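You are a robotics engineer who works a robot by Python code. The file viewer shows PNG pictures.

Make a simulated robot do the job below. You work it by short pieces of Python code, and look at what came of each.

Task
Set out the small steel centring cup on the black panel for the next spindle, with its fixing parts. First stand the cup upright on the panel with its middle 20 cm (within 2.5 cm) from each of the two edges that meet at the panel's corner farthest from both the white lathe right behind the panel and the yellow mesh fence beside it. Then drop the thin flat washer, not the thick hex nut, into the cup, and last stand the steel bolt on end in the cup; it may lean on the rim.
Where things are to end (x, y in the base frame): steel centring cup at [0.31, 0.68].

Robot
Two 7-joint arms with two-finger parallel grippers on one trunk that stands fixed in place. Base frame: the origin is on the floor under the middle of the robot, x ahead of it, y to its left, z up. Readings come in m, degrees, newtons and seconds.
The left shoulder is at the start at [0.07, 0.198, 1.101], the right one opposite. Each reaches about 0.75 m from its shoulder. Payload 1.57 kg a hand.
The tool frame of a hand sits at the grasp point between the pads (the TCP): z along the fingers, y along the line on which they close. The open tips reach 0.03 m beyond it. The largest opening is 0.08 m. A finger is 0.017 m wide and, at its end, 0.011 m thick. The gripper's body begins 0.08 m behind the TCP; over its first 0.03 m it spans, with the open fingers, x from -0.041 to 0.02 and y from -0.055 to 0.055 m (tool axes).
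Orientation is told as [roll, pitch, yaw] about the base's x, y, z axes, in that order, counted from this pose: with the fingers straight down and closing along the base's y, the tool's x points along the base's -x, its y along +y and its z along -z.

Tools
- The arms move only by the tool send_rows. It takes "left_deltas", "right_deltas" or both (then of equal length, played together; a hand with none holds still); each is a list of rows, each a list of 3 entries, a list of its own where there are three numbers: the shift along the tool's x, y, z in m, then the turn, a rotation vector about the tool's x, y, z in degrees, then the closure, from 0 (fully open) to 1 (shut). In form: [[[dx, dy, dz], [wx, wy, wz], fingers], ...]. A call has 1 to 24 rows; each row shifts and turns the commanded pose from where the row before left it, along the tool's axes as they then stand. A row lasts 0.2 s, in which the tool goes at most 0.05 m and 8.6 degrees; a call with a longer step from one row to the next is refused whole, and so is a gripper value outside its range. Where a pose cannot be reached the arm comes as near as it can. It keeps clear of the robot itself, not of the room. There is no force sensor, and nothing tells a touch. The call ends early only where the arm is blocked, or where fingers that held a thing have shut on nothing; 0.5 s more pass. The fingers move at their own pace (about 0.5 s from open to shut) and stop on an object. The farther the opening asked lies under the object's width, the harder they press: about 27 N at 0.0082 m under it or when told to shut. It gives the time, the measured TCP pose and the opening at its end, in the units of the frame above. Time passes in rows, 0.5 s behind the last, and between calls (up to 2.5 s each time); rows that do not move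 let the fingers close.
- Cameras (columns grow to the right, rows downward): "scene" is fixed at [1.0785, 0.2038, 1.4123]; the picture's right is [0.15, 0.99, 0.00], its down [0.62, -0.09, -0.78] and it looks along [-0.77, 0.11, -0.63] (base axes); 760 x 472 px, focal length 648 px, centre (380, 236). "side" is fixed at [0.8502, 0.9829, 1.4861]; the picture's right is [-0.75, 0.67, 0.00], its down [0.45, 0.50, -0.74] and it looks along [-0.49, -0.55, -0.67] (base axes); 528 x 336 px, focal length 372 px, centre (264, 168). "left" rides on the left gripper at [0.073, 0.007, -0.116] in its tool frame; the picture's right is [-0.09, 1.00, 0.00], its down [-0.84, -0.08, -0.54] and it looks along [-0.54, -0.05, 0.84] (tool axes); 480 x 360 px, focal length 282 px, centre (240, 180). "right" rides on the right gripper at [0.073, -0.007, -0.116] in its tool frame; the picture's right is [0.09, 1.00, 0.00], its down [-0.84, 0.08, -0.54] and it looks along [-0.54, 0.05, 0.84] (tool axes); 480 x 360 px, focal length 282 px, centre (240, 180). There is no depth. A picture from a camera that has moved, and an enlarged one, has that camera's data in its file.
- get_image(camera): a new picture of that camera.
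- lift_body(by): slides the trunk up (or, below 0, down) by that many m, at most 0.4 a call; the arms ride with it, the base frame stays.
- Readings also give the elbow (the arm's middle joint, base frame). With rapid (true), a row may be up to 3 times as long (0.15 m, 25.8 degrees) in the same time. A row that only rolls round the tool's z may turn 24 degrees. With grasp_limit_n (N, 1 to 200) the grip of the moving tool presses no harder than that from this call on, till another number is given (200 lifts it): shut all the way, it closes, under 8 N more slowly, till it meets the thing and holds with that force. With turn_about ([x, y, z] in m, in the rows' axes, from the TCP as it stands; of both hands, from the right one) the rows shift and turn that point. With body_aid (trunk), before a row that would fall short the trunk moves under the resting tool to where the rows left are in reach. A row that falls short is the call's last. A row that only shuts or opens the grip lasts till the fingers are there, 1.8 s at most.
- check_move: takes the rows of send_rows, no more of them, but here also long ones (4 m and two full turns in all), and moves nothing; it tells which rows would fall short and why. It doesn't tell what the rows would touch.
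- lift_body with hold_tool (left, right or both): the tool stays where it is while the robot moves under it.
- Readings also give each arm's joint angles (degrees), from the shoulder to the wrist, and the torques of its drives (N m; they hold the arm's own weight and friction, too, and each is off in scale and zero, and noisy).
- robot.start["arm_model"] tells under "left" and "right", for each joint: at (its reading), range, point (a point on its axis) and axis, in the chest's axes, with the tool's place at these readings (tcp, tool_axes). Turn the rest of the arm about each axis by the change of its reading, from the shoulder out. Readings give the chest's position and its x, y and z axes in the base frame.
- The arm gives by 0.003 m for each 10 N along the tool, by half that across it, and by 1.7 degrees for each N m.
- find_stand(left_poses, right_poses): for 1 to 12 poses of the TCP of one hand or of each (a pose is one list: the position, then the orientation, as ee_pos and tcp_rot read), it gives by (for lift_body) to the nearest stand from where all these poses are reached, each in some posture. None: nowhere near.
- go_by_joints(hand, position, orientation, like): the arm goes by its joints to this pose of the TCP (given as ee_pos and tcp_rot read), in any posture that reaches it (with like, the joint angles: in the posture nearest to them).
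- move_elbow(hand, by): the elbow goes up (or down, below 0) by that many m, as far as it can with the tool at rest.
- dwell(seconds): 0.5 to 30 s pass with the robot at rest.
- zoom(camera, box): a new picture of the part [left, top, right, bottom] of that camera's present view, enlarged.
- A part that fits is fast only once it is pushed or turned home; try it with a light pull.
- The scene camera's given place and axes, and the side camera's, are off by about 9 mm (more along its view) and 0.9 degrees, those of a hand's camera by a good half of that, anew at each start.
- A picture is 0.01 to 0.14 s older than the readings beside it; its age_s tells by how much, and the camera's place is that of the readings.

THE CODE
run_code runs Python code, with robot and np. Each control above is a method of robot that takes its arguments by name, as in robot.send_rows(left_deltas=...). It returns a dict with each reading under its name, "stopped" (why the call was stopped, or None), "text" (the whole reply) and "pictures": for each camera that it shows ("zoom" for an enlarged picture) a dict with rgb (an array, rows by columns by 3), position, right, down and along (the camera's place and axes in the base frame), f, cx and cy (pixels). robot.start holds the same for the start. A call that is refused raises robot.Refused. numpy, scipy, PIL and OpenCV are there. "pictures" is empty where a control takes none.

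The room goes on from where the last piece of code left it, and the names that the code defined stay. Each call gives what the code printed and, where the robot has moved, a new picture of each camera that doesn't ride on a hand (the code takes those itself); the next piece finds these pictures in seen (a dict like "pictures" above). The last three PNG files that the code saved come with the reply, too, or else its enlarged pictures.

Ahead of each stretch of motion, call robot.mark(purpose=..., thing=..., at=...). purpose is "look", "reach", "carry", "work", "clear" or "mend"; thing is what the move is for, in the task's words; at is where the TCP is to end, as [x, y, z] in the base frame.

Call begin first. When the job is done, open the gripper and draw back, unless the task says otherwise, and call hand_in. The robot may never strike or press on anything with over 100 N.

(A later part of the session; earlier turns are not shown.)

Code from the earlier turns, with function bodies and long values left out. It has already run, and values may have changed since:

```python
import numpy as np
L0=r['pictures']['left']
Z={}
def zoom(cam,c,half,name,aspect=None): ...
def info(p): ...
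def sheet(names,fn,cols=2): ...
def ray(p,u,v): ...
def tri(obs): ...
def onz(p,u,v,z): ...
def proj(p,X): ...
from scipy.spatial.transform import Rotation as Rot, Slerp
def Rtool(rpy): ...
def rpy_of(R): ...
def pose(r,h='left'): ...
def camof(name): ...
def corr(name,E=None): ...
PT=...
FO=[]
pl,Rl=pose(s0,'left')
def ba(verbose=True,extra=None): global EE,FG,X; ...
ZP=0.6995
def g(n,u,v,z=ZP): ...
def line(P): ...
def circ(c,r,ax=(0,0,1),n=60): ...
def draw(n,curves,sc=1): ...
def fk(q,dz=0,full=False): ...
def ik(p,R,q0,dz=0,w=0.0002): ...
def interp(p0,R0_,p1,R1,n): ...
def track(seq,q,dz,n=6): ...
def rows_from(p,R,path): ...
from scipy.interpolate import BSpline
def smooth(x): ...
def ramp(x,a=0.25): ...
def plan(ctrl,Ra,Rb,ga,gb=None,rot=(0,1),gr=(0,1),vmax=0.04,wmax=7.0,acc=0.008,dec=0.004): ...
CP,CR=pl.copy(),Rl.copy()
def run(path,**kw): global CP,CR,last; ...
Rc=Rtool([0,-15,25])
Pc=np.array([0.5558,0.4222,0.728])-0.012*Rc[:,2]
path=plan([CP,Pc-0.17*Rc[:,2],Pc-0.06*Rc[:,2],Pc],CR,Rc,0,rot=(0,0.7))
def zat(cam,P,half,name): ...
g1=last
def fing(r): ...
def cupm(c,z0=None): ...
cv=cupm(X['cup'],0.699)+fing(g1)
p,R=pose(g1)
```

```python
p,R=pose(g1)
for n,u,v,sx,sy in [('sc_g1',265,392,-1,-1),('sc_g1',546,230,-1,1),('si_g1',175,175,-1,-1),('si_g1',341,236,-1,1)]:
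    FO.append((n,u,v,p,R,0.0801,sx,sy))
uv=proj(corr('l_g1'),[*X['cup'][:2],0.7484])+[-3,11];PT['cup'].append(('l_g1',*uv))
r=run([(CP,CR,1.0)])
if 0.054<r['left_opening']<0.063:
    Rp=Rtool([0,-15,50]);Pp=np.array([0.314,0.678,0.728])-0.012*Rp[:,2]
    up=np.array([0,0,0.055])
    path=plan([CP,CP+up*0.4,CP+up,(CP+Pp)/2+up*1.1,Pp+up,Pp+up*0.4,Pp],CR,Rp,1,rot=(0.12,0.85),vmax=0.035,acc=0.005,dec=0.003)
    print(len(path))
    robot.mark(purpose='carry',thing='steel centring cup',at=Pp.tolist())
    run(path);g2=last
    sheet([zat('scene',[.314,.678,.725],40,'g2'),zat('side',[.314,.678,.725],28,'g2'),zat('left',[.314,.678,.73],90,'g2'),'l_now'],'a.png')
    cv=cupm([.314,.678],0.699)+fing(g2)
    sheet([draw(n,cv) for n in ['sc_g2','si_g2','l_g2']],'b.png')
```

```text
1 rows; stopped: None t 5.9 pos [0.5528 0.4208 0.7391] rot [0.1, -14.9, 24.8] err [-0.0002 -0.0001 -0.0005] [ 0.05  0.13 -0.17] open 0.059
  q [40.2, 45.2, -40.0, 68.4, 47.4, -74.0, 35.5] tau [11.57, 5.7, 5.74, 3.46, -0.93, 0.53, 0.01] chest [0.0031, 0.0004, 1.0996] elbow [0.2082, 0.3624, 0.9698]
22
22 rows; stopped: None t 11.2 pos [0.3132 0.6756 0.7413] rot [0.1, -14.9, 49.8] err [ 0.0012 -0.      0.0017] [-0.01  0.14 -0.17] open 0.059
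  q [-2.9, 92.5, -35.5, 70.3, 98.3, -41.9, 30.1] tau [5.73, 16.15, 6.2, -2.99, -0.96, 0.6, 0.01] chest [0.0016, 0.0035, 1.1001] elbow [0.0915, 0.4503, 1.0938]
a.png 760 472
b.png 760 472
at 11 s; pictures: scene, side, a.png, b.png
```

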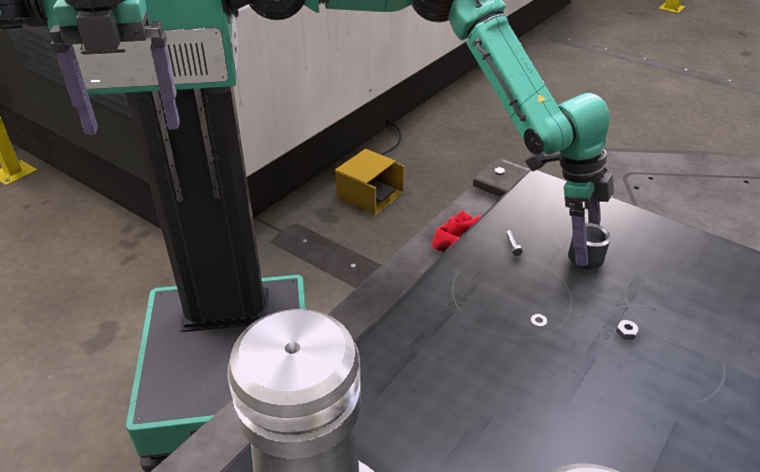

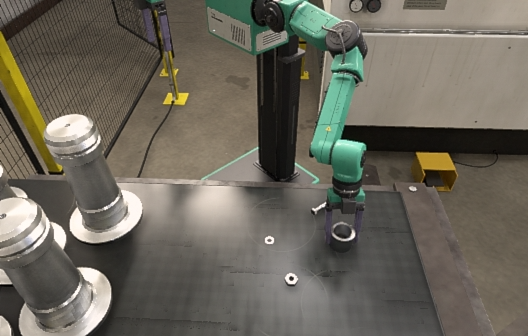

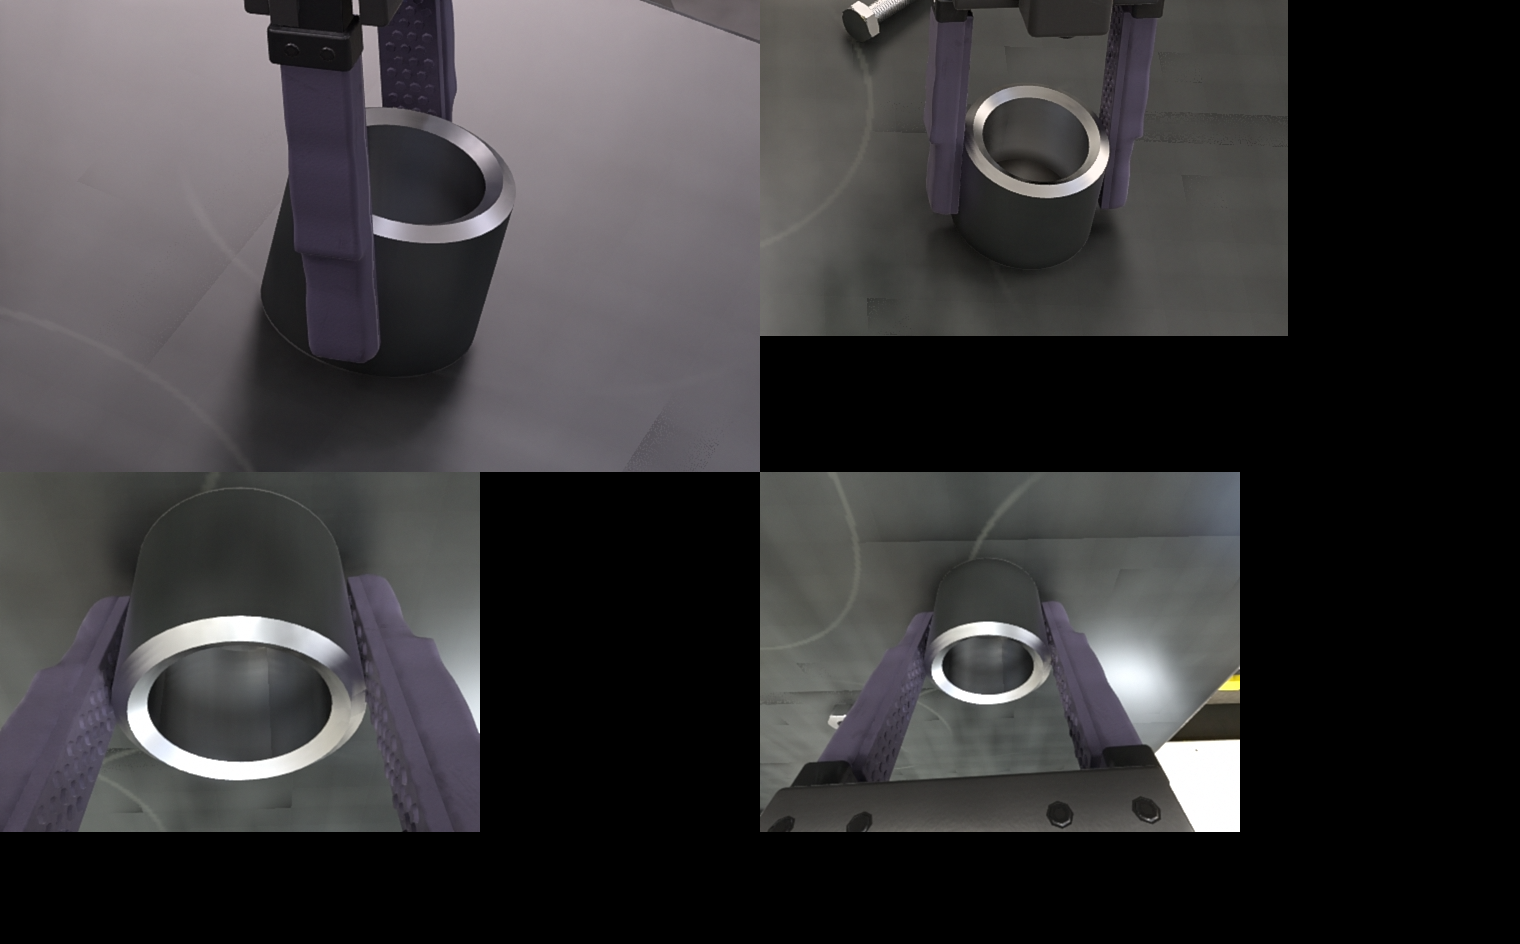

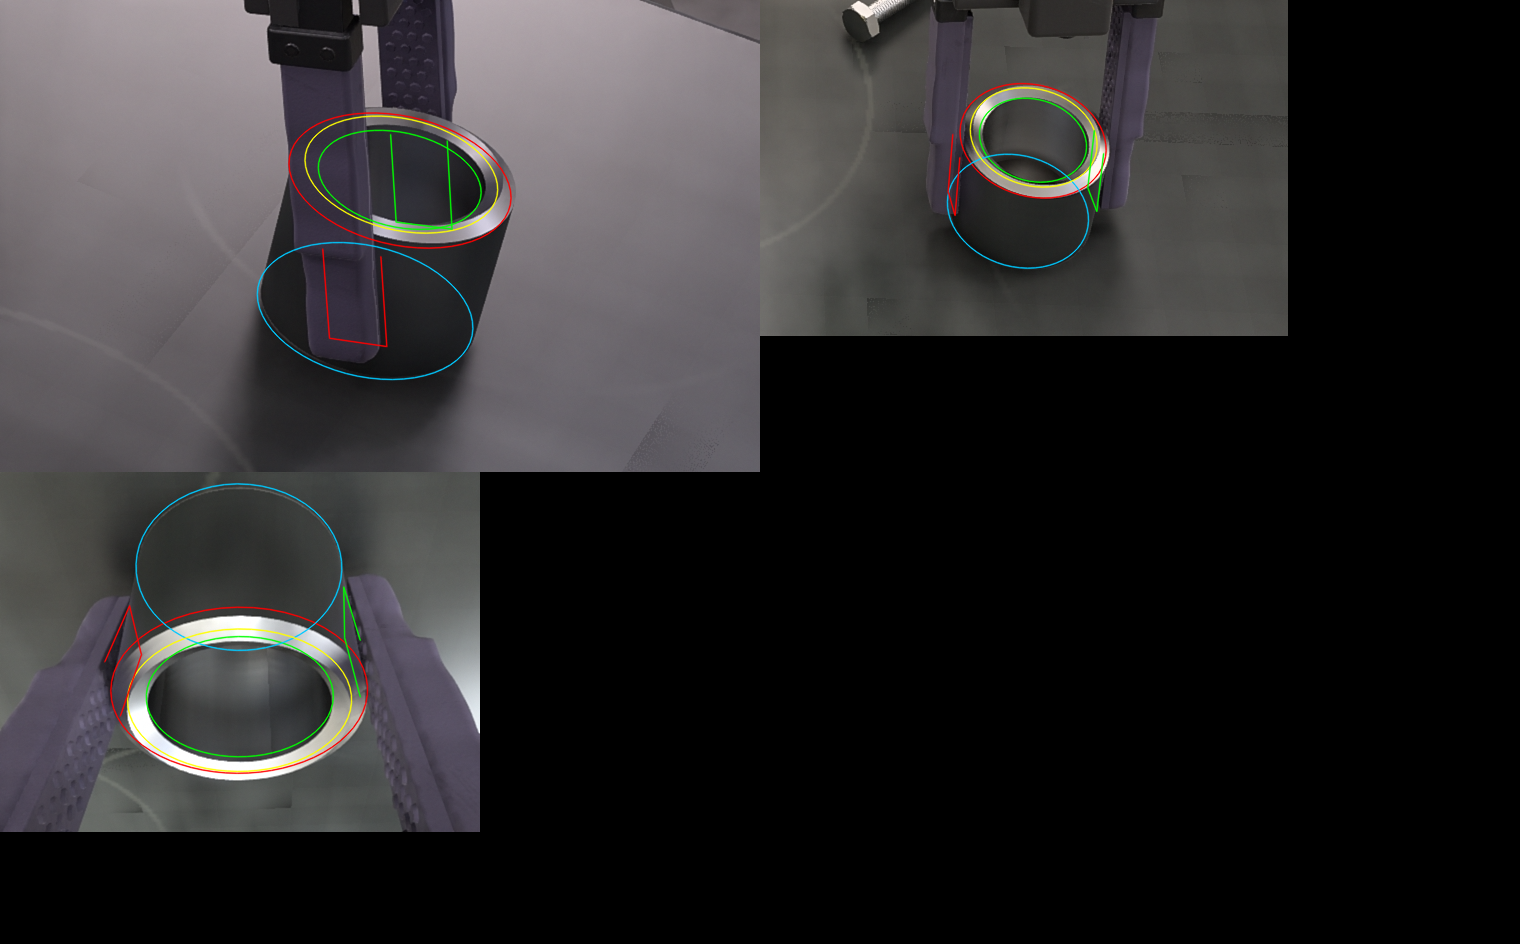

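```python
Pd=CP+[0,0,-0.0025]
r=run([(Pd,CR,1.0)])
robot.mark(purpose='clear',thing='steel centring cup',at=CP.tolist())
r=run([(CP,CR,0.0)]);g3=last
sheet([zat('scene',[.314,.678,.725],40,'g3'),zat('side',[.314,.678,.725],28,'g3'),zat('left',[.314,.678,.73],90,'g3'),'l_now'],'a.png')
if r['left_opening']>0.078 and not r['stopped']:
    Rw=Rtool([0,0,20]);Pw=np.array([0.4446,0.5513,0.745])
    top=CP-0.085*CR[:,2]
    path=plan([CP,CP-0.04*CR[:,2],top,Pw+[0,0,0.07],Pw+[0,0,0.02],Pw],CR,Rw,0,0.5,rot=(0.2,0.85),gr=(0.4,0.8),acc=0.008,dec=0.003)
    for p,R,gq in path: print(p,(p+R[:,2]*0.03),round(gq,2))
    robot.mark(purpose='reach',thing='thin flat washer',at=[0.4446,0.5513,0.730])
    run(path);w1=last
    sheet([zat('scene',X['wash']+[0,0,.01],30,'w1'),zat('side',X['wash']+[0,0,.01],20,'w1'),zat('left',X['wash'],45,'w1'),'l_now'],'b.png')
    cv=[circ(X['wash'],0.012),circ(X['wash'],0.0065)]+fing(w1)
    sheet([draw(n,cv) for n in ['sc_w1','si_w1','l_w1']],'c.png')
```

```text
1 rows; stopped: None t 11.7 pos [0.3132 0.6757 0.7412] rot [0.1, -15.0, 49.8] err [0.0012 0.0001 0.0041] [ 0.06  0.07 -0.17] open 0.059
  q [-2.8, 92.2, -35.4, 70.0, 98.1, -41.9, 30.0] tau [5.46, 13.58, 5.58, -2.57, -0.78, 0.29, -0.08] chest [0.0016, 0.0028, 1.1001] elbow [0.0931, 0.4505, 1.0922]
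1 rows; stopped: None t 12.4 pos [0.3142 0.6747 0.7383] rot [0.0, -14.8, 49.8] err [ 0.0022 -0.0009  0.0012] [-0.15  0.13 -0.2 ] open 0.0801
  q [-2.6, 91.5, -35.0, 69.5, 97.7, -42.3, 29.7] tau [4.12, 13.56, 4.71, -1.87, -0.62, 0.39, 0.05] chest [0.0017, 0.0023, 1.1] elbow [0.0917, 0.4503, 1.0921]
a.png 760 472
[0.3113 0.6747 0.7414] [0.3162 0.6807 0.7125] 0.0
[0.3093 0.6724 0.753 ] [0.3143 0.6783 0.724 ] 0.0
[0.306  0.6685 0.7717] [0.311  0.6745 0.7427] 0.0
[0.3016 0.6632 0.7976] [0.3066 0.6691 0.7686] 0.0
[0.3205 0.6437 0.8141] [0.3252 0.649  0.7849] 0.0
[0.3436 0.6256 0.8169] [0.3476 0.6297 0.7875] 0.02
[0.3639 0.6104 0.8172] [0.3672 0.6134 0.7876] 0.12
[0.3827 0.5967 0.8166] [0.3851 0.5988 0.7868] 0.21
[0.3996 0.5843 0.8151] [0.4012 0.5856 0.7852] 0.3
[0.4148 0.5731 0.8126] [0.4157 0.5738 0.7826] 0.38
[0.4309 0.5613 0.8073] [0.4312 0.5615 0.7773] 0.46
[0.443  0.5525 0.7969] [0.443  0.5525 0.7669] 0.5
[0.4446 0.5513 0.7816] [0.4446 0.5513 0.7516] 0.5
[0.4446 0.5513 0.7687] [0.4446 0.5513 0.7387] 0.5
[0.4446 0.5513 0.7586] [0.4446 0.5513 0.7286] 0.5
[0.4446 0.5513 0.7513] [0.4446 0.5513 0.7213] 0.5
[0.4446 0.5513 0.7467] [0.4446 0.5513 0.7167] 0.5
[0.4446 0.5513 0.745 ] [0.4446 0.5513 0.715 ] 0.5
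NOT RUN left hand would fall short: row 13, 14, 15, 16, 17 (row 13: joint 1 at its end (1 is at the shoulder); short by 0.017 m and 0.0 degrees; another posture of the arm reaches the last pose; with body_aid the robot looks for a place from which the rows are in reach)
b.png 760 472
c.png 760 472
at 12 s; pictures: scene, side, a.png, b.png, c.png
```

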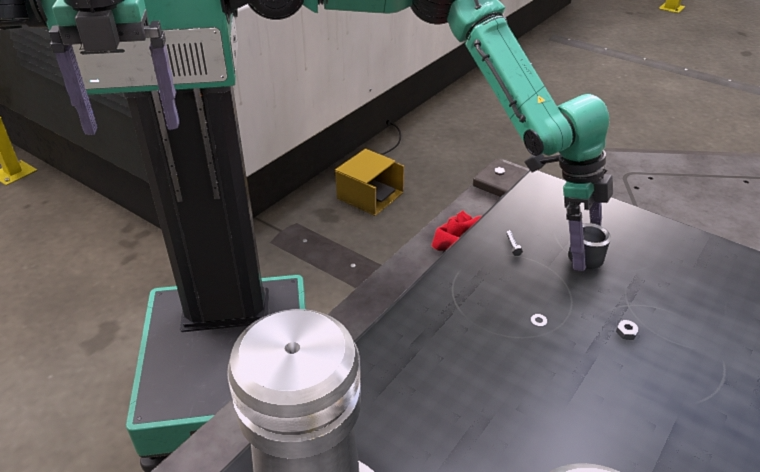

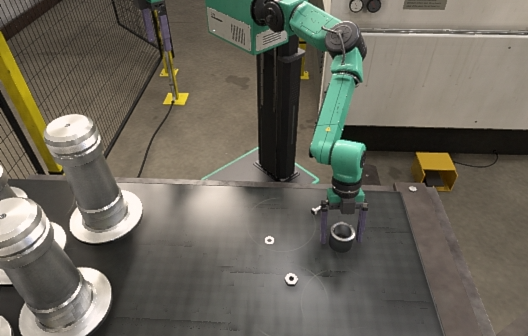

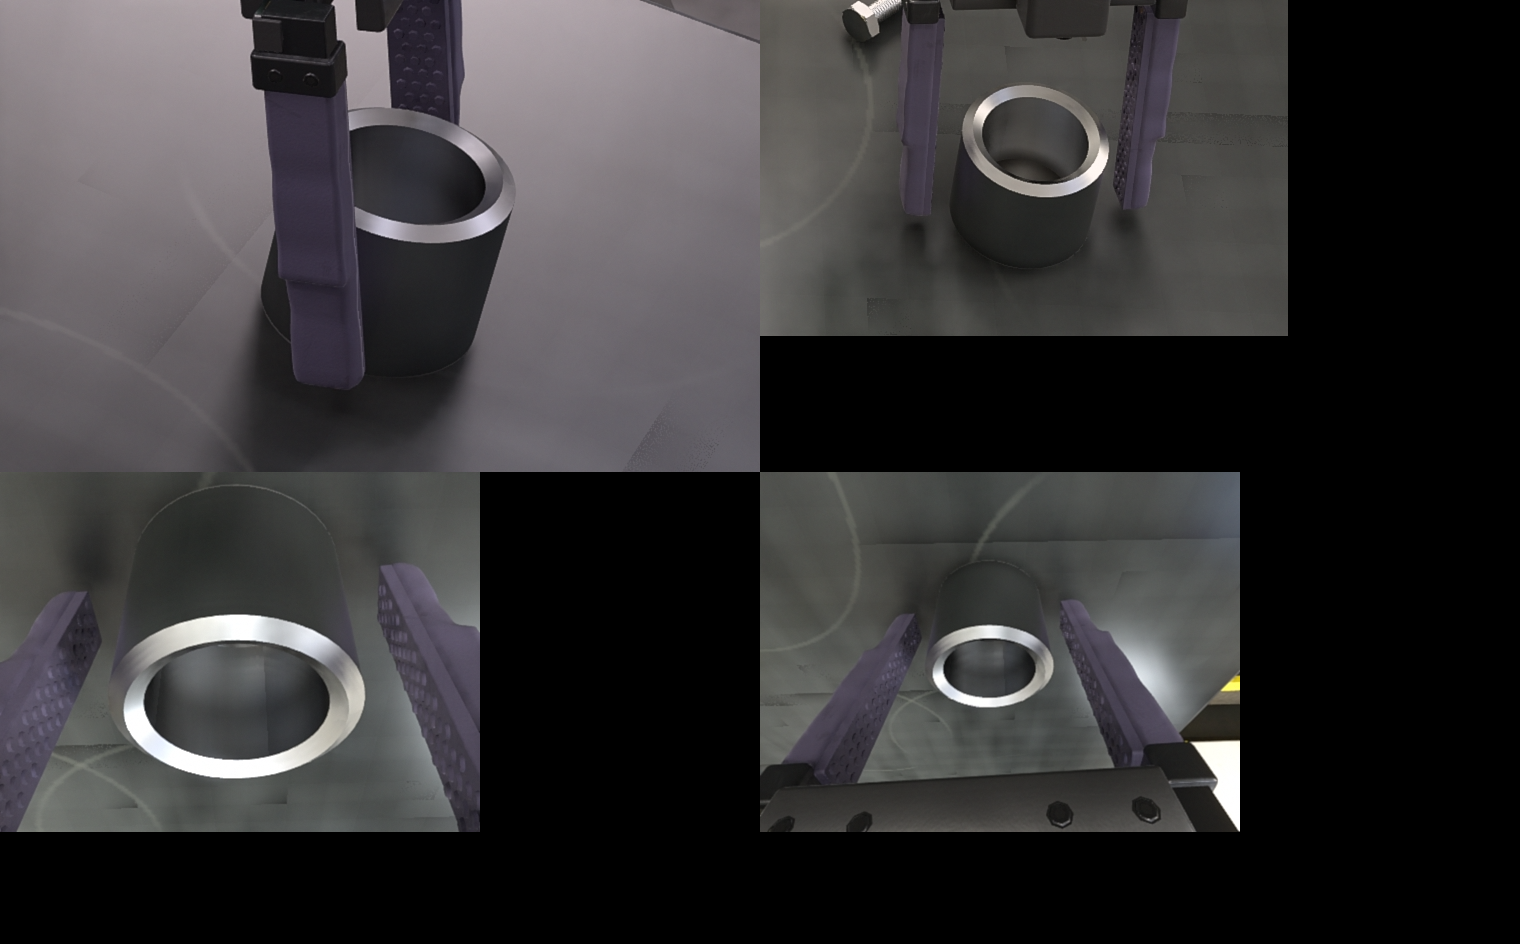

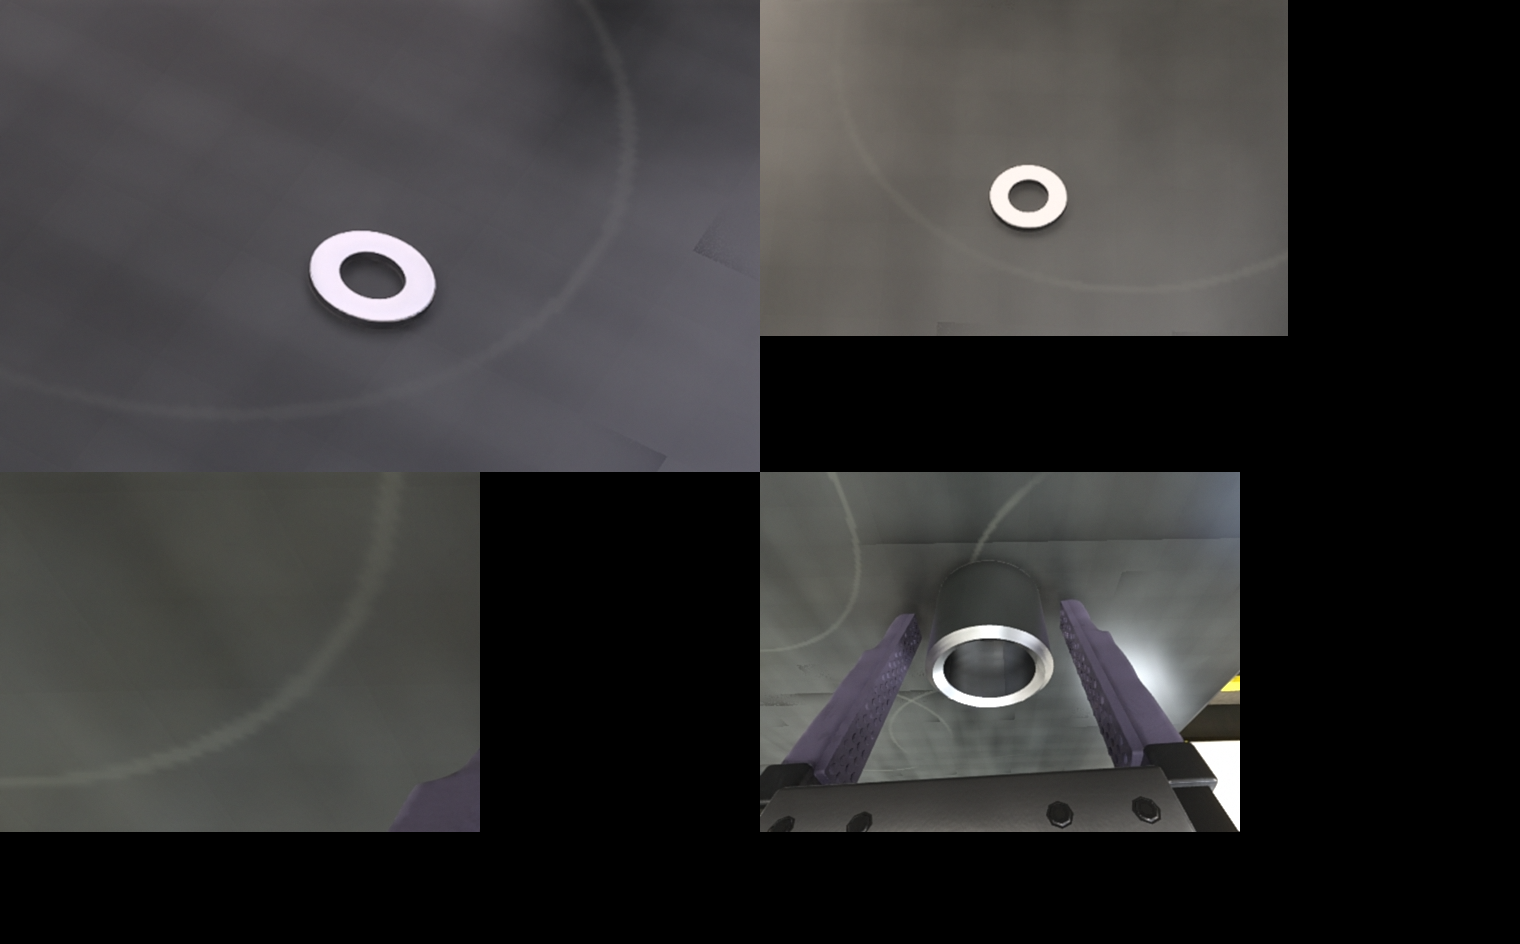

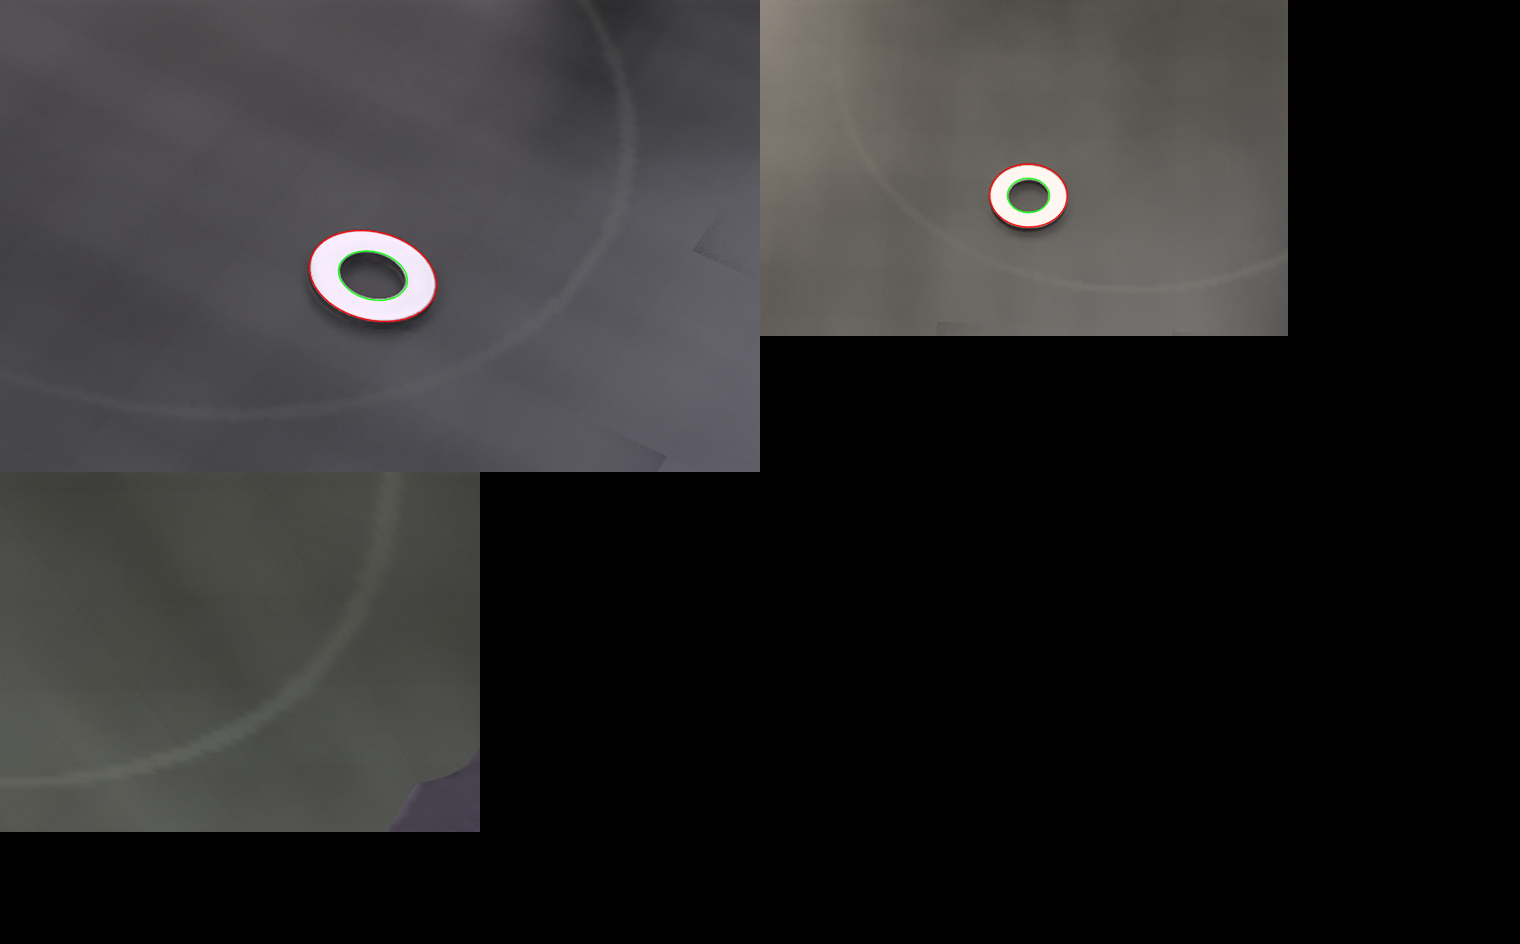

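```python
def sim(path,q,show=True):
    q=np.array(q,float)
    pm,Rm=fk(q);p0,R0_=pose(last);dp=pm-p0;dR=Rm@R0_.T;Q=[]
    for p,R,_ in path:
        q,ep,er=ik(p+dp,dR@R,q);Q.append(q)
        if show: print(p,rpy_of(R).round(0),q.round(0),round(ep,4))
    return np.array(Q)
def plan2(ctrl,Rf,gf,vmax=0.04,wmax=7.0,acc=0.008,dec=0.004):
    C=np.array(ctrl,float);k=min(2,len(C)-1)
    kn=np.concatenate([[0]*k,np.linspace(0,1,len(C)-k+1),[1]*k]);P=BSpline(kn,C,k)(np.linspace(0,1,500))
    s=np.concatenate([[0],np.cumsum(np.linalg.norm(np.diff(P,axis=0),axis=1))]);L=s[-1]
    Rs=Rot.from_matrix(np.array([Rf(x/L) for x in s]));da=np.degrees((Rs[:-1].inv()*Rs[1:]).magnitude())
    u=np.concatenate([[0],np.cumsum(np.maximum(np.diff(s),da/wmax*vmax))]);U=u[-1];um=(u[1:]+u[:-1])/2
    v=np.minimum(vmax,np.minimum(np.sqrt(2*acc*um),np.sqrt(2*dec*(U-um))))
    t=np.concatenate([[0],np.cumsum(np.diff(u)/v)]);n=int(np.ceil(t[-1]));out=[]
    for tt in np.arange(1,n+1)/n*t[-1]:
        p=np.array([np.interp(tt,t,P[:,i]) for i in range(3)]);ss=np.interp(tt,t,s)/L
        out.append((p,Rf(ss),float(gf(ss))))
    return out
def seg(s,a,b): return float(ramp((s-a)/(b-a)))
CP,CR=pose(last);e0=np.array(last['left_tcp_rot'])
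cands={}
for pit,yw in [(-3,25),(-1,25),(-6,25),(-3,40)]:
    Rf=lambda s:Rtool([e0[0]*(1-s),e0[1]+(pit-e0[1])*seg(s,0,0.22)+(0-pit)*seg(s,0.2,0.5),e0[2]+(yw-e0[2])*seg(s,0.25,0.85)])
    path=plan2([CP,CP+[0,0,0.03],CP+[0,0,0.068],Pw+[0,0,0.055],Pw+[0,0,0.015],Pw],Rf,lambda s:0.5*seg(s,0.4,0.8),acc=0.008,dec=0.003)
    cands[(pit,yw)]=path
    print(pit,yw,len(path),robot.check_move(left_deltas=rows_from(CP,CR,path+[(Pw-[0,0,0.018],path[-1][1],0.5)]))['text'])
    print(sim(path,last['left_joint angles'],show=(pit,yw)==(-3,25))[-1])
```

```text
-3 25 17 every row is in reach
[0.3142 0.6747 0.7429] [  0. -15.  50.] [ -3.  92. -35.  70.  99. -43.  29.] 0.0
[0.3142 0.6747 0.7538] [ -0. -13.  50.] [ -1.  92. -33.  69. 100. -47.  27.] 0.0
[0.3142 0.6747 0.7672] [-0. -9. 50.] [  3.  89. -30.  64.  97. -57.  24.] 0.0
[0.3142 0.6747 0.7857] [ 0. -5. 50.] [ 15.  83. -28.  57.  89. -71.  20.] 0.0
[0.3333 0.6567 0.8014] [ 0. -2. 49.] [ 22.  80. -27.  58.  84. -79.  22.] 0.0
[0.3565 0.6347 0.8035] [ 0. -1. 45.] [ 29.  76. -29.  59.  79. -84.  21.] 0.0
[0.3755 0.6167 0.8033] [ 0.  0. 40.] [ 33.  73. -30.  59.  76. -86.  19.] 0.0
[0.3929 0.6003 0.8023] [ 0.  0. 35.] [ 35.  71. -31.  61.  74. -87.  17.] 0.0
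[0.4084 0.5855 0.8004] [ 0.  0. 31.] [ 38.  68. -33.  61.  72. -88.  15.] 0.0
[0.4228 0.5719 0.7975] [ 0.  0. 27.] [ 40.  66. -34.  61.  70. -88.  13.] 0.0
[0.4359 0.5595 0.7924] [ 0.  0. 25.] [ 42.  63. -35.  60.  68. -88.  13.] 0.0
[0.4444 0.5515 0.7822] [ 0.  0. 25.] [ 43.  61. -37.  58.  67. -88.  13.] 0.0
[0.4446 0.5513 0.7691] [ 0.  0. 25.] [ 43.  60. -37.  56.  66. -86.  12.] 0.0
[0.4446 0.5513 0.7589] [ 0.  0. 25.] [ 43.  58. -38.  55.  66. -84.  12.] 0.0
[0.4446 0.5513 0.7514] [ 0.  0. 25.] [ 43.  58. -38.  53.  66. -83.  11.] 0.0
[0.4446 0.5513 0.7468] [ 0.  0. 25.] [ 43.  57. -38.  52.  65. -83.  11.] 0.0
[0.4446 0.5513 0.745 ] [ 0.  0. 25.] [ 43.  57. -38.  52.  65. -83.  10.] 0.0
[ 43.1403  56.7556 -38.4897  51.7264  65.3553 -82.5643  10.4817]
-1 25 17 every row is in reach
[ 43.3321  56.9398 -39.0529  51.7797  65.7564 -82.4025  10.5777]
-6 25 17 every row is in reach
[ 42.9166  56.5326 -37.8187  51.6612  64.873  -82.7574  10.3645]
-3 40 17 every row is in reach
[ 42.8927  56.5053 -37.7407  51.6497  64.8158 -82.7798  25.3481]
at 12 s; pictures: scene, side
```

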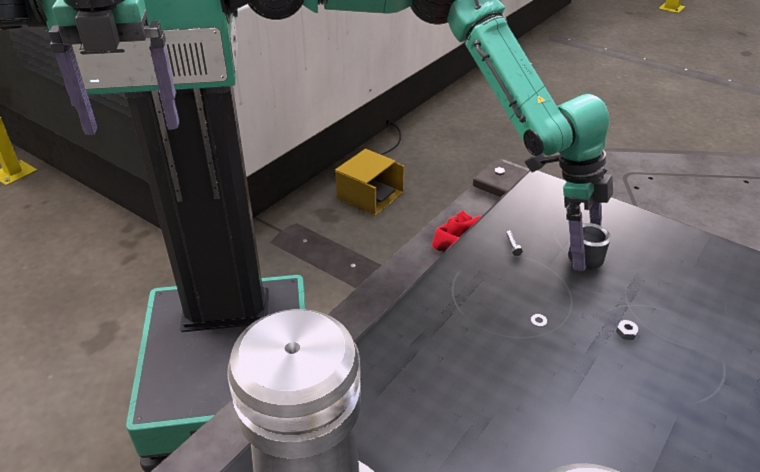

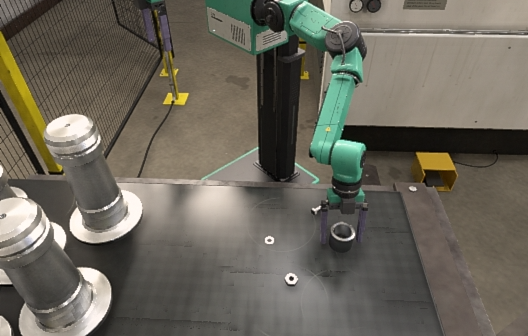

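```python
pit,yw=-2,22
Rf=lambda s:Rtool([e0[0]*(1-s),e0[1]+(pit-e0[1])*seg(s,0,0.2)+(0-pit)*seg(s,0.2,0.5),e0[2]+(yw-e0[2])*seg(s,0.25,0.85)])
Pw=np.array([0.4446,0.5513,0.743])
path=plan2([CP,CP+[0,0,0.038],CP+[0,0,0.074],Pw+[0,0,0.06],Pw+[0,0,0.015],Pw],Rf,lambda s:0.5*seg(s,0.4,0.8),acc=0.007,dec=0.003)
print(sim(path,last['left_joint angles'],show=False)[-1]);print([p for p,_,_ in path[:7]])
robot.mark(purpose='reach',thing='thin flat washer',at=[0.4446,0.5513,0.730])
if run(path):
    w1=last
    sheet([zat('scene',X['wash']+[0,0,.01],30,'w1'),zat('side',X['wash']+[0,0,.01],20,'w1'),zat('left',X['wash']+[0,0,.006],45,'w1'),'l_now'],'b.png')
    cv=[circ(X['wash'],0.012),circ(X['wash'],0.0065)]+fing(w1)
    sheet([draw(n,cv) for n in ['sc_w1','si_w1','l_w1']],'c.png')
    sheet([zat('scene',[.314,.678,.725],40,'g4'),zat('side',[.314,.678,.725],28,'g4')],'a.png')
    for n in ['sc_w1','si_w1','l_w1']: print(n,[proj(corr(n),f[1:3]).round(0).tolist() for f in fing(w1)],proj(corr(n),X['wash']))
```

```text
[ 43.2507  56.5574 -38.7959  51.286   65.4163 -82.2337   7.3358]
[array([0.3142, 0.6747, 0.7425]), array([0.3142, 0.6747, 0.7519]), array([0.3142, 0.6747, 0.7622]), array([0.3142, 0.6747, 0.7765]), array([0.3168, 0.6722, 0.8006]), array([0.3417, 0.6486, 0.8081]), array([0.3628, 0.6287, 0.8085])]
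18 rows; stopped: None t 16.2 pos [0.4425 0.5513 0.7441] rot [0.4, 0.0, 22.2] err [-0.0021  0.      0.0011] [0.37 0.15 0.2 ] open 0.0389
  q [42.3, 55.3, -35.4, 50.7, 62.8, -83.2, 6.7] tau [8.97, 8.0, 4.46, 2.57, -0.69, 0.21, 0.05] chest [0.003, 0.0024, 1.0997] elbow [0.1924, 0.3946, 1.0036]
b.png 760 472
c.png 760 472
a.png 760 472
sc_w1 [[[332.0, 288.0], [276.0, 235.0]], [[492.0, 209.0], [435.0, 158.0]]] [372.9017 275.5919]
si_w1 [[[204.0, 165.0], [227.0, 127.0]], [[323.0, 210.0], [344.0, 171.0]]] [268.4808 195.2968]
l_w1 [[[122.0, 252.0], [102.0, 154.0]], [[391.0, 230.0], [386.0, 130.0]]] [243.9803 163.3484]
at 16 s; pictures: scene, side, b.png, c.png, a.png
```

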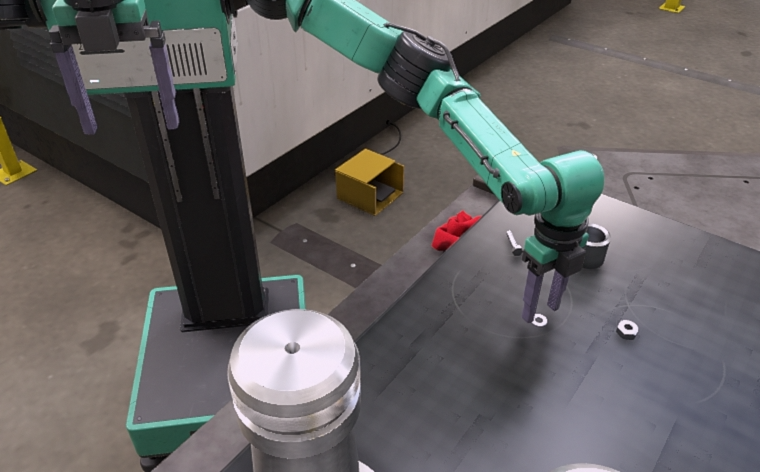

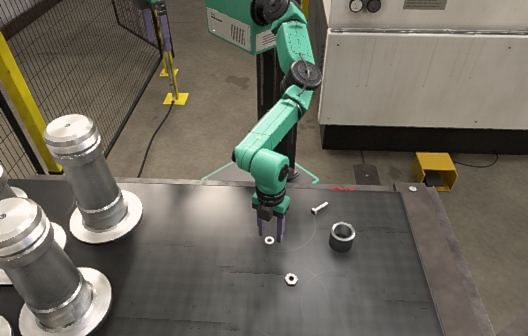

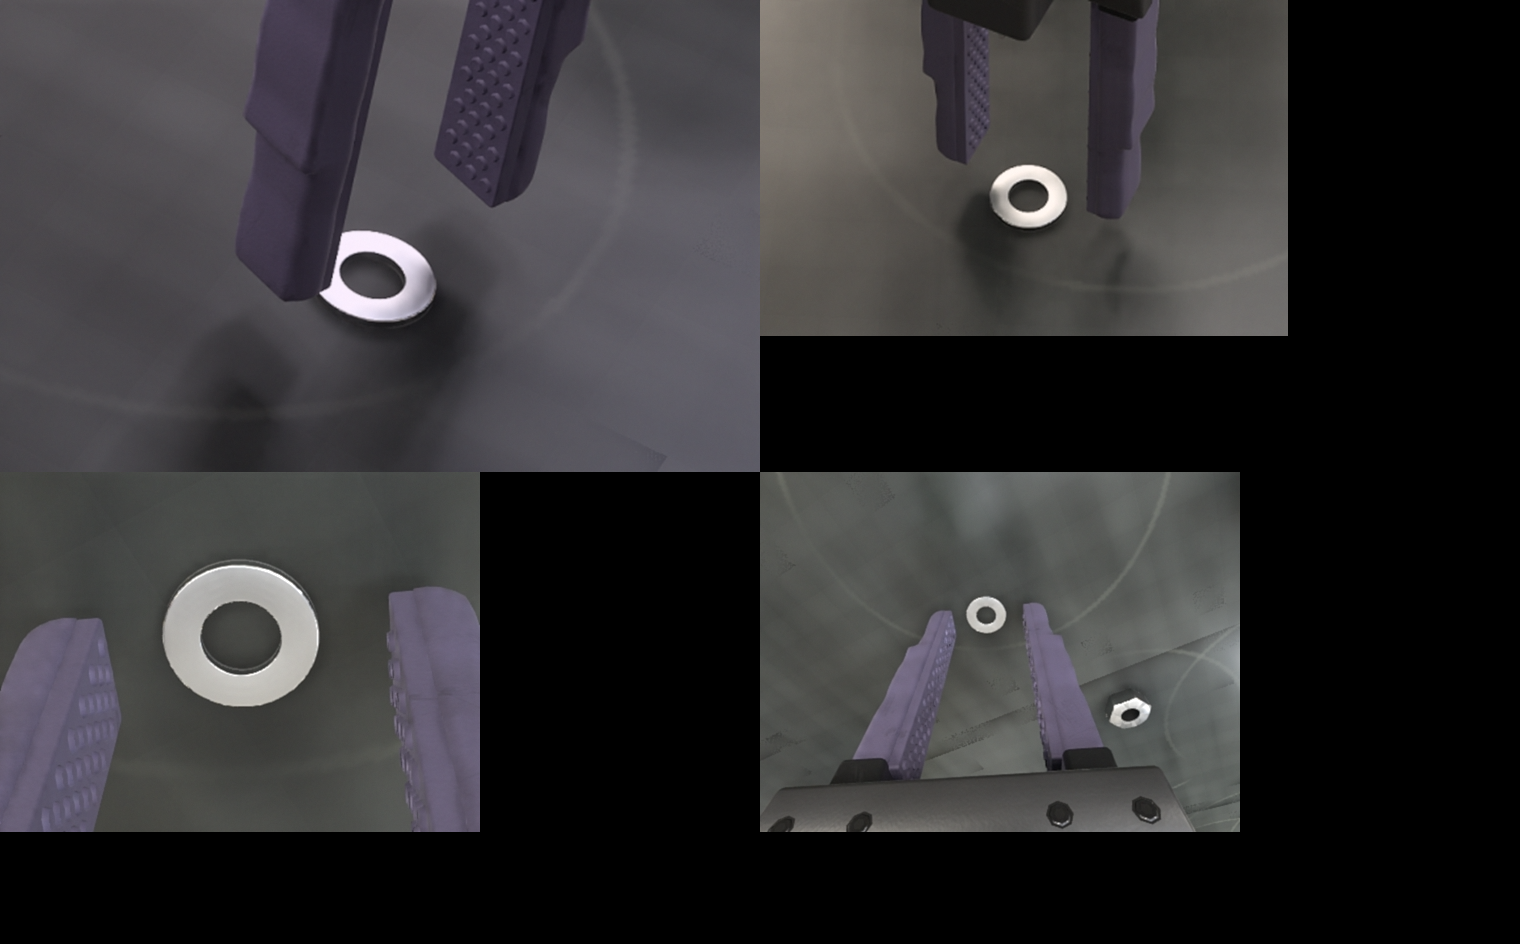

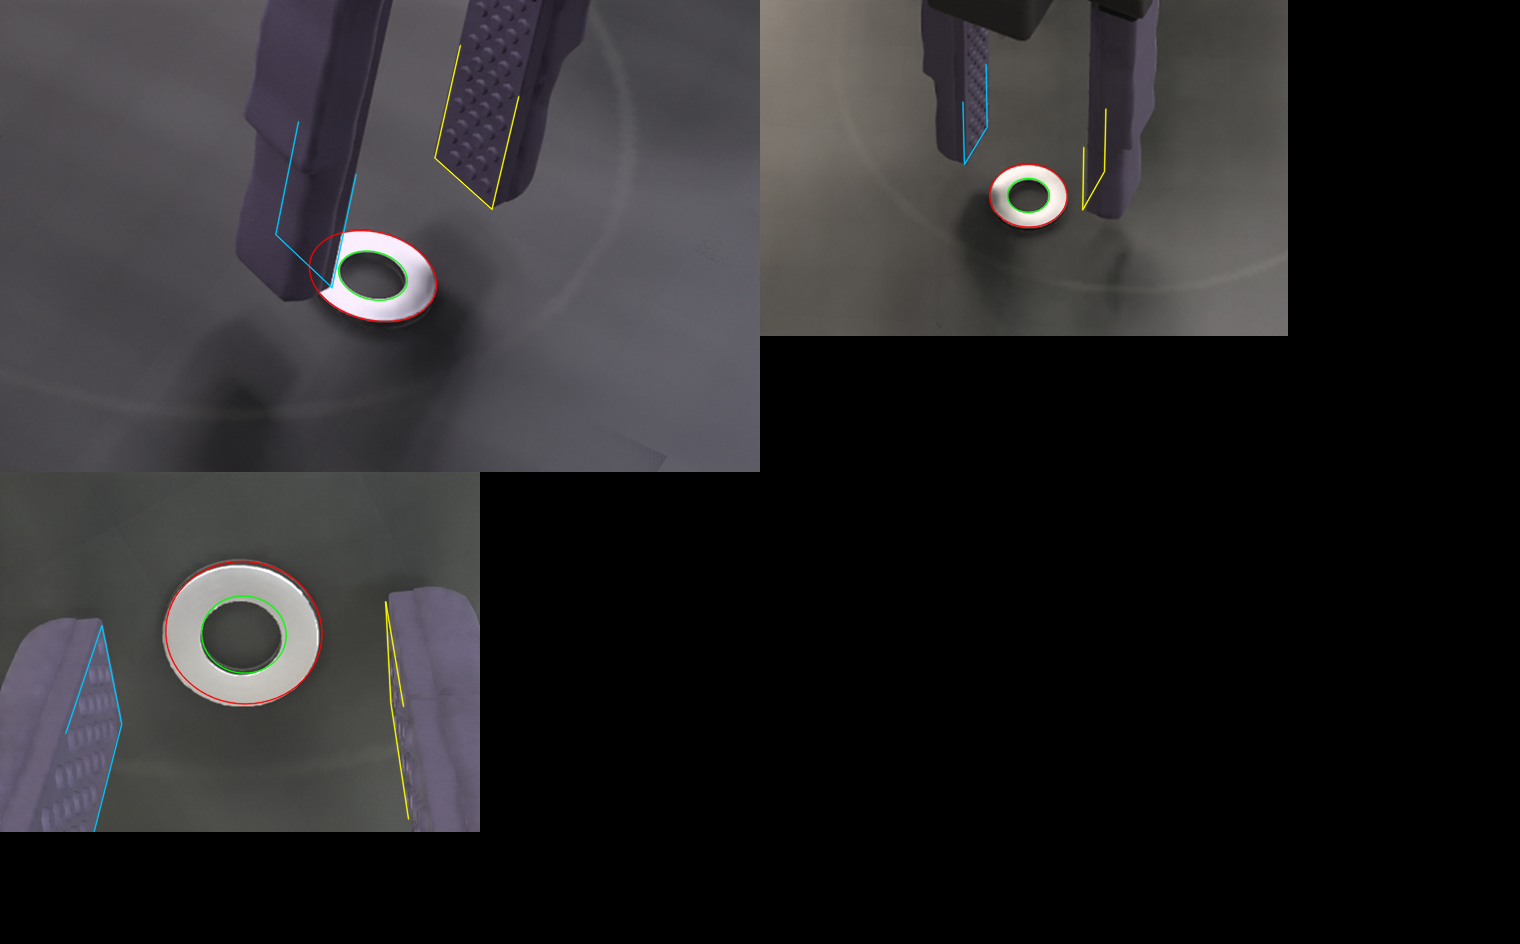

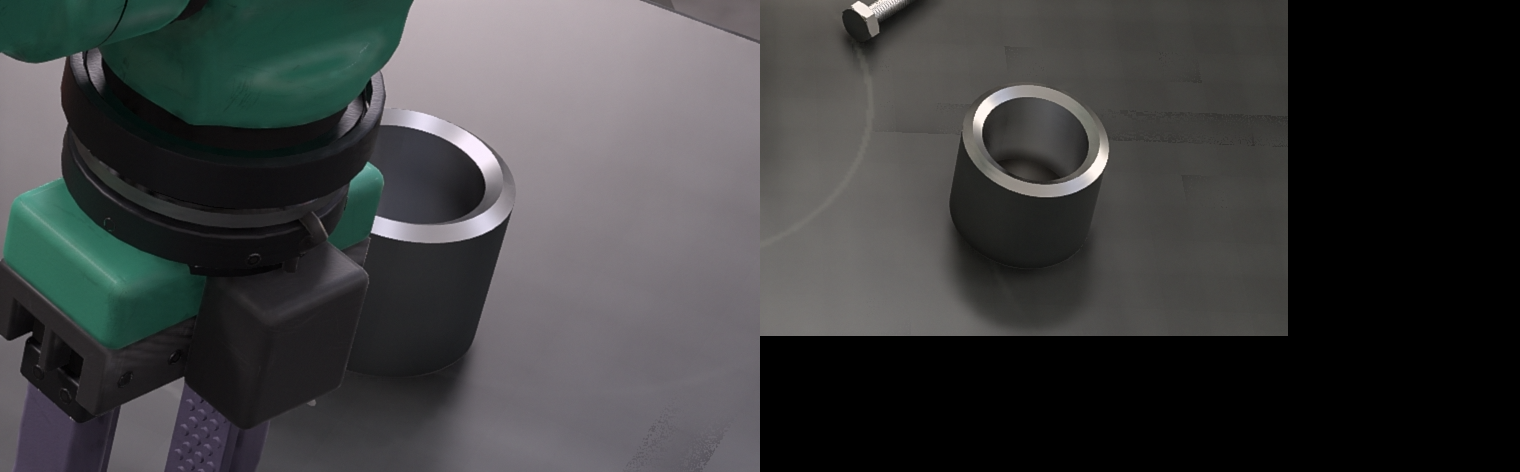

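```python
p,R=pose(w1)
for n,u,v,sx,sy in [('sc_w1',331,287,-1,-1),('sc_w1',493,208,-1,1),('sc_w1',435,156,1,1),('si_w1',206,163,-1,-1),('si_w1',229,126,1,-1),('si_w1',327,210,-1,1),('l_w1',102,147,1,-1),('l_w1',122,246,-1,-1),('l_w1',389,121,1,1)]:
    FO.append((n,u,v,p,R,w1['left_opening'],sx,sy))
PT['wash'].append(('l_w1',241.3,166))
zat('left',X['nut'],30,'n1');sheet(['l_n1'],'a.png');print(proj(corr('l_n1'),X['nut']))
ba()
print('washer',tri([(corr('sc_w1'),372.7,275.5),(corr('si_w1'),268.5,195.7),(corr('l_w1'),241.3,166)]))
print('f--',tri([(corr('sc_w1'),331,287),(corr('si_w1'),206,163),(corr('l_w1'),122,246)]))
print('f+-',tri([(corr('si_w1'),229,126),(corr('l_w1'),102,147)]))
print('f-+',tri([(corr('sc_w1'),493,208),(corr('si_w1'),327,210)]))
print('f++',tri([(corr('sc_w1'),435,156),(corr('l_w1'),389,121)]))
print([f[1:3] for f in fing(w1)])
print(robot.get_image(camera='left')['text'])
```

```text
a.png 480 360
[242.0818 180.9608]
cost 24.142818909075913 91
[[-0.0291  0.0874 -0.1438]
 [ 0.3379 -0.1468  0.3573]
 [-0.1171  0.1897  0.0632]
 [-0.4913 -0.0901 -0.2623]] [[ 0.0084 -0.0015 -0.0064]
 [ 0.0032 -0.0001 -0.0029]
 [ 0.0062  0.     -0.0007]
 [ 0.0037  0.0011 -0.005 ]] [0.0081 0.0007 0.0291] [0.0001 0.0002 0.0008]
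cup [0.5571 0.4221 0.7509] [0.0004 0.0003 0.0009]
wash [0.4451 0.5506 0.7024] [0.0003 0.0003 0.001 ]
nut [0.487  0.6716 0.7127] [0.0005 0.0004 0.0011]
cbolt [-0.0982  0.6622  0.6086] [0.0026 0.0012 0.0024]
corner [0.04   0.6786 0.6998] [0.0018 0.0009 0.0019]
fbolt [-0.6364  0.2101  0.0179] [0.0083 0.0031 0.0069]
ped1 [-1.0041  0.4681  0.1338] [0.0125 0.0032 0.0084]
ped2 [-0.8847  0.3429  0.1298] [0.0112 0.0032 0.008 ]
ped3 [-0.9099  0.5656  0.131 ] [0.0115 0.003  0.0081]
spin [0.7233 0.1934 1.0125] [0.0007 0.0009 0.0012]
pb1 [ 0.6545 -0.4642  0.0284] [0.0049 0.0076 0.0124]
pb2 [ 0.7792 -0.4708  0.0284] [0.0062 0.0078 0.0126]
washer (array([0.4451, 0.5506, 0.7022]), [0.0001, 0.0001, 0.0001])
f-- (array([0.4574, 0.5359, 0.7145]), [0.0004, 0.0004, 0.0003])
f+- (array([0.4424, 0.5296, 0.7142]), [0.0002, 0.0002])
f-+ (array([0.4423, 0.5735, 0.7148]), [0.0001, 0.0001])
f++ (array([0.4269, 0.5674, 0.7142]), [0.0002, 0.0002])
[array([[0.4575, 0.5359, 0.7149],
       [0.4426, 0.5298, 0.7149]]), array([[0.4423, 0.5732, 0.7152],
       [0.4273, 0.5671, 0.7152]])]
taken
at 16 s; pictures: a.png
```

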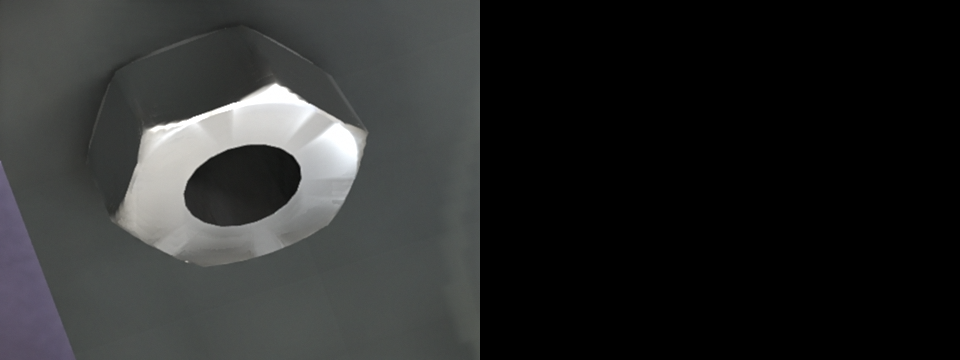

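```python
CAMT=Rl.T@(L0['position']-pl);CAMR=Rl.T@np.stack([L0['right'],L0['down'],L0['along']],1)
def nowpose():
    q=robot.get_image(camera='left')['pictures']['left'];R=np.stack([q['right'],q['down'],q['along']],1)@CAMR.T
    R=Rot.from_matrix(R).as_matrix();return q['position']-R@CAMT,R
p,R=nowpose();print(p,rpy_of(R))
ZP=0.6998
d=np.array([0.0028,-0.001,-0.0146])-(p-pose(w1)[0]);print(d)
Rn=Rot.from_rotvec(np.radians([-0.25,-0.1,0])).as_matrix()@CR
path=[(CP+d*np.array([a,a,b]),Rn,0.55) for a,b in [(0.5,0.3),(0.9,0.65),(1,0.9),(1,1)]]
if run(path):
    w2=last
    sheet([zat('scene',X['wash']+[0,0,.005],30,'w2'),zat('side',X['wash']+[0,0,.005],20,'w2'),zat('left',X['wash'],40,'w2'),'l_now'],'b.png')
    for n in ['sc_w2','si_w2','l_w2']: print(n,[proj(corr(n),f[1:3]).round(0).tolist() for f in fing(w2)],proj(corr(n),X['wash']))
```

```text
[0.4412 0.5513 0.7445] [ 0.2376 -0.0787 22.2771]
[ 0.0041 -0.001  -0.015 ]
4 rows; stopped: None t 17.3 pos [0.4483 0.5504 0.7297] rot [-0.1, -0.3, 22.2] err [-0.0004  0.0001  0.0017] [ 0.27 -0.22  0.2 ] open 0.0361
  q [45.0, 52.0, -37.0, 44.1, 61.7, -80.7, 4.0] tau [8.23, 6.19, 3.38, 2.21, -0.22, -0.07, 0.08] chest [0.0022, 0.0023, 1.1004] elbow [0.2062, 0.3856, 0.9986]
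b.png 760 472
sc_w2 [[[337.0, 342.0], [281.0, 289.0]], [[487.0, 269.0], [430.0, 217.0]]] [380.4733 260.0747]
si_w2 [[[194.0, 185.0], [217.0, 147.0]], [[304.0, 228.0], [326.0, 190.0]]] [268.5515 178.3554]
l_w2 [[[100.0, 261.0], [78.0, 152.0]], [[382.0, 239.0], [375.0, 126.0]]] [241.1843 180.3881]
at 17 s; pictures: scene, side, b.png
```

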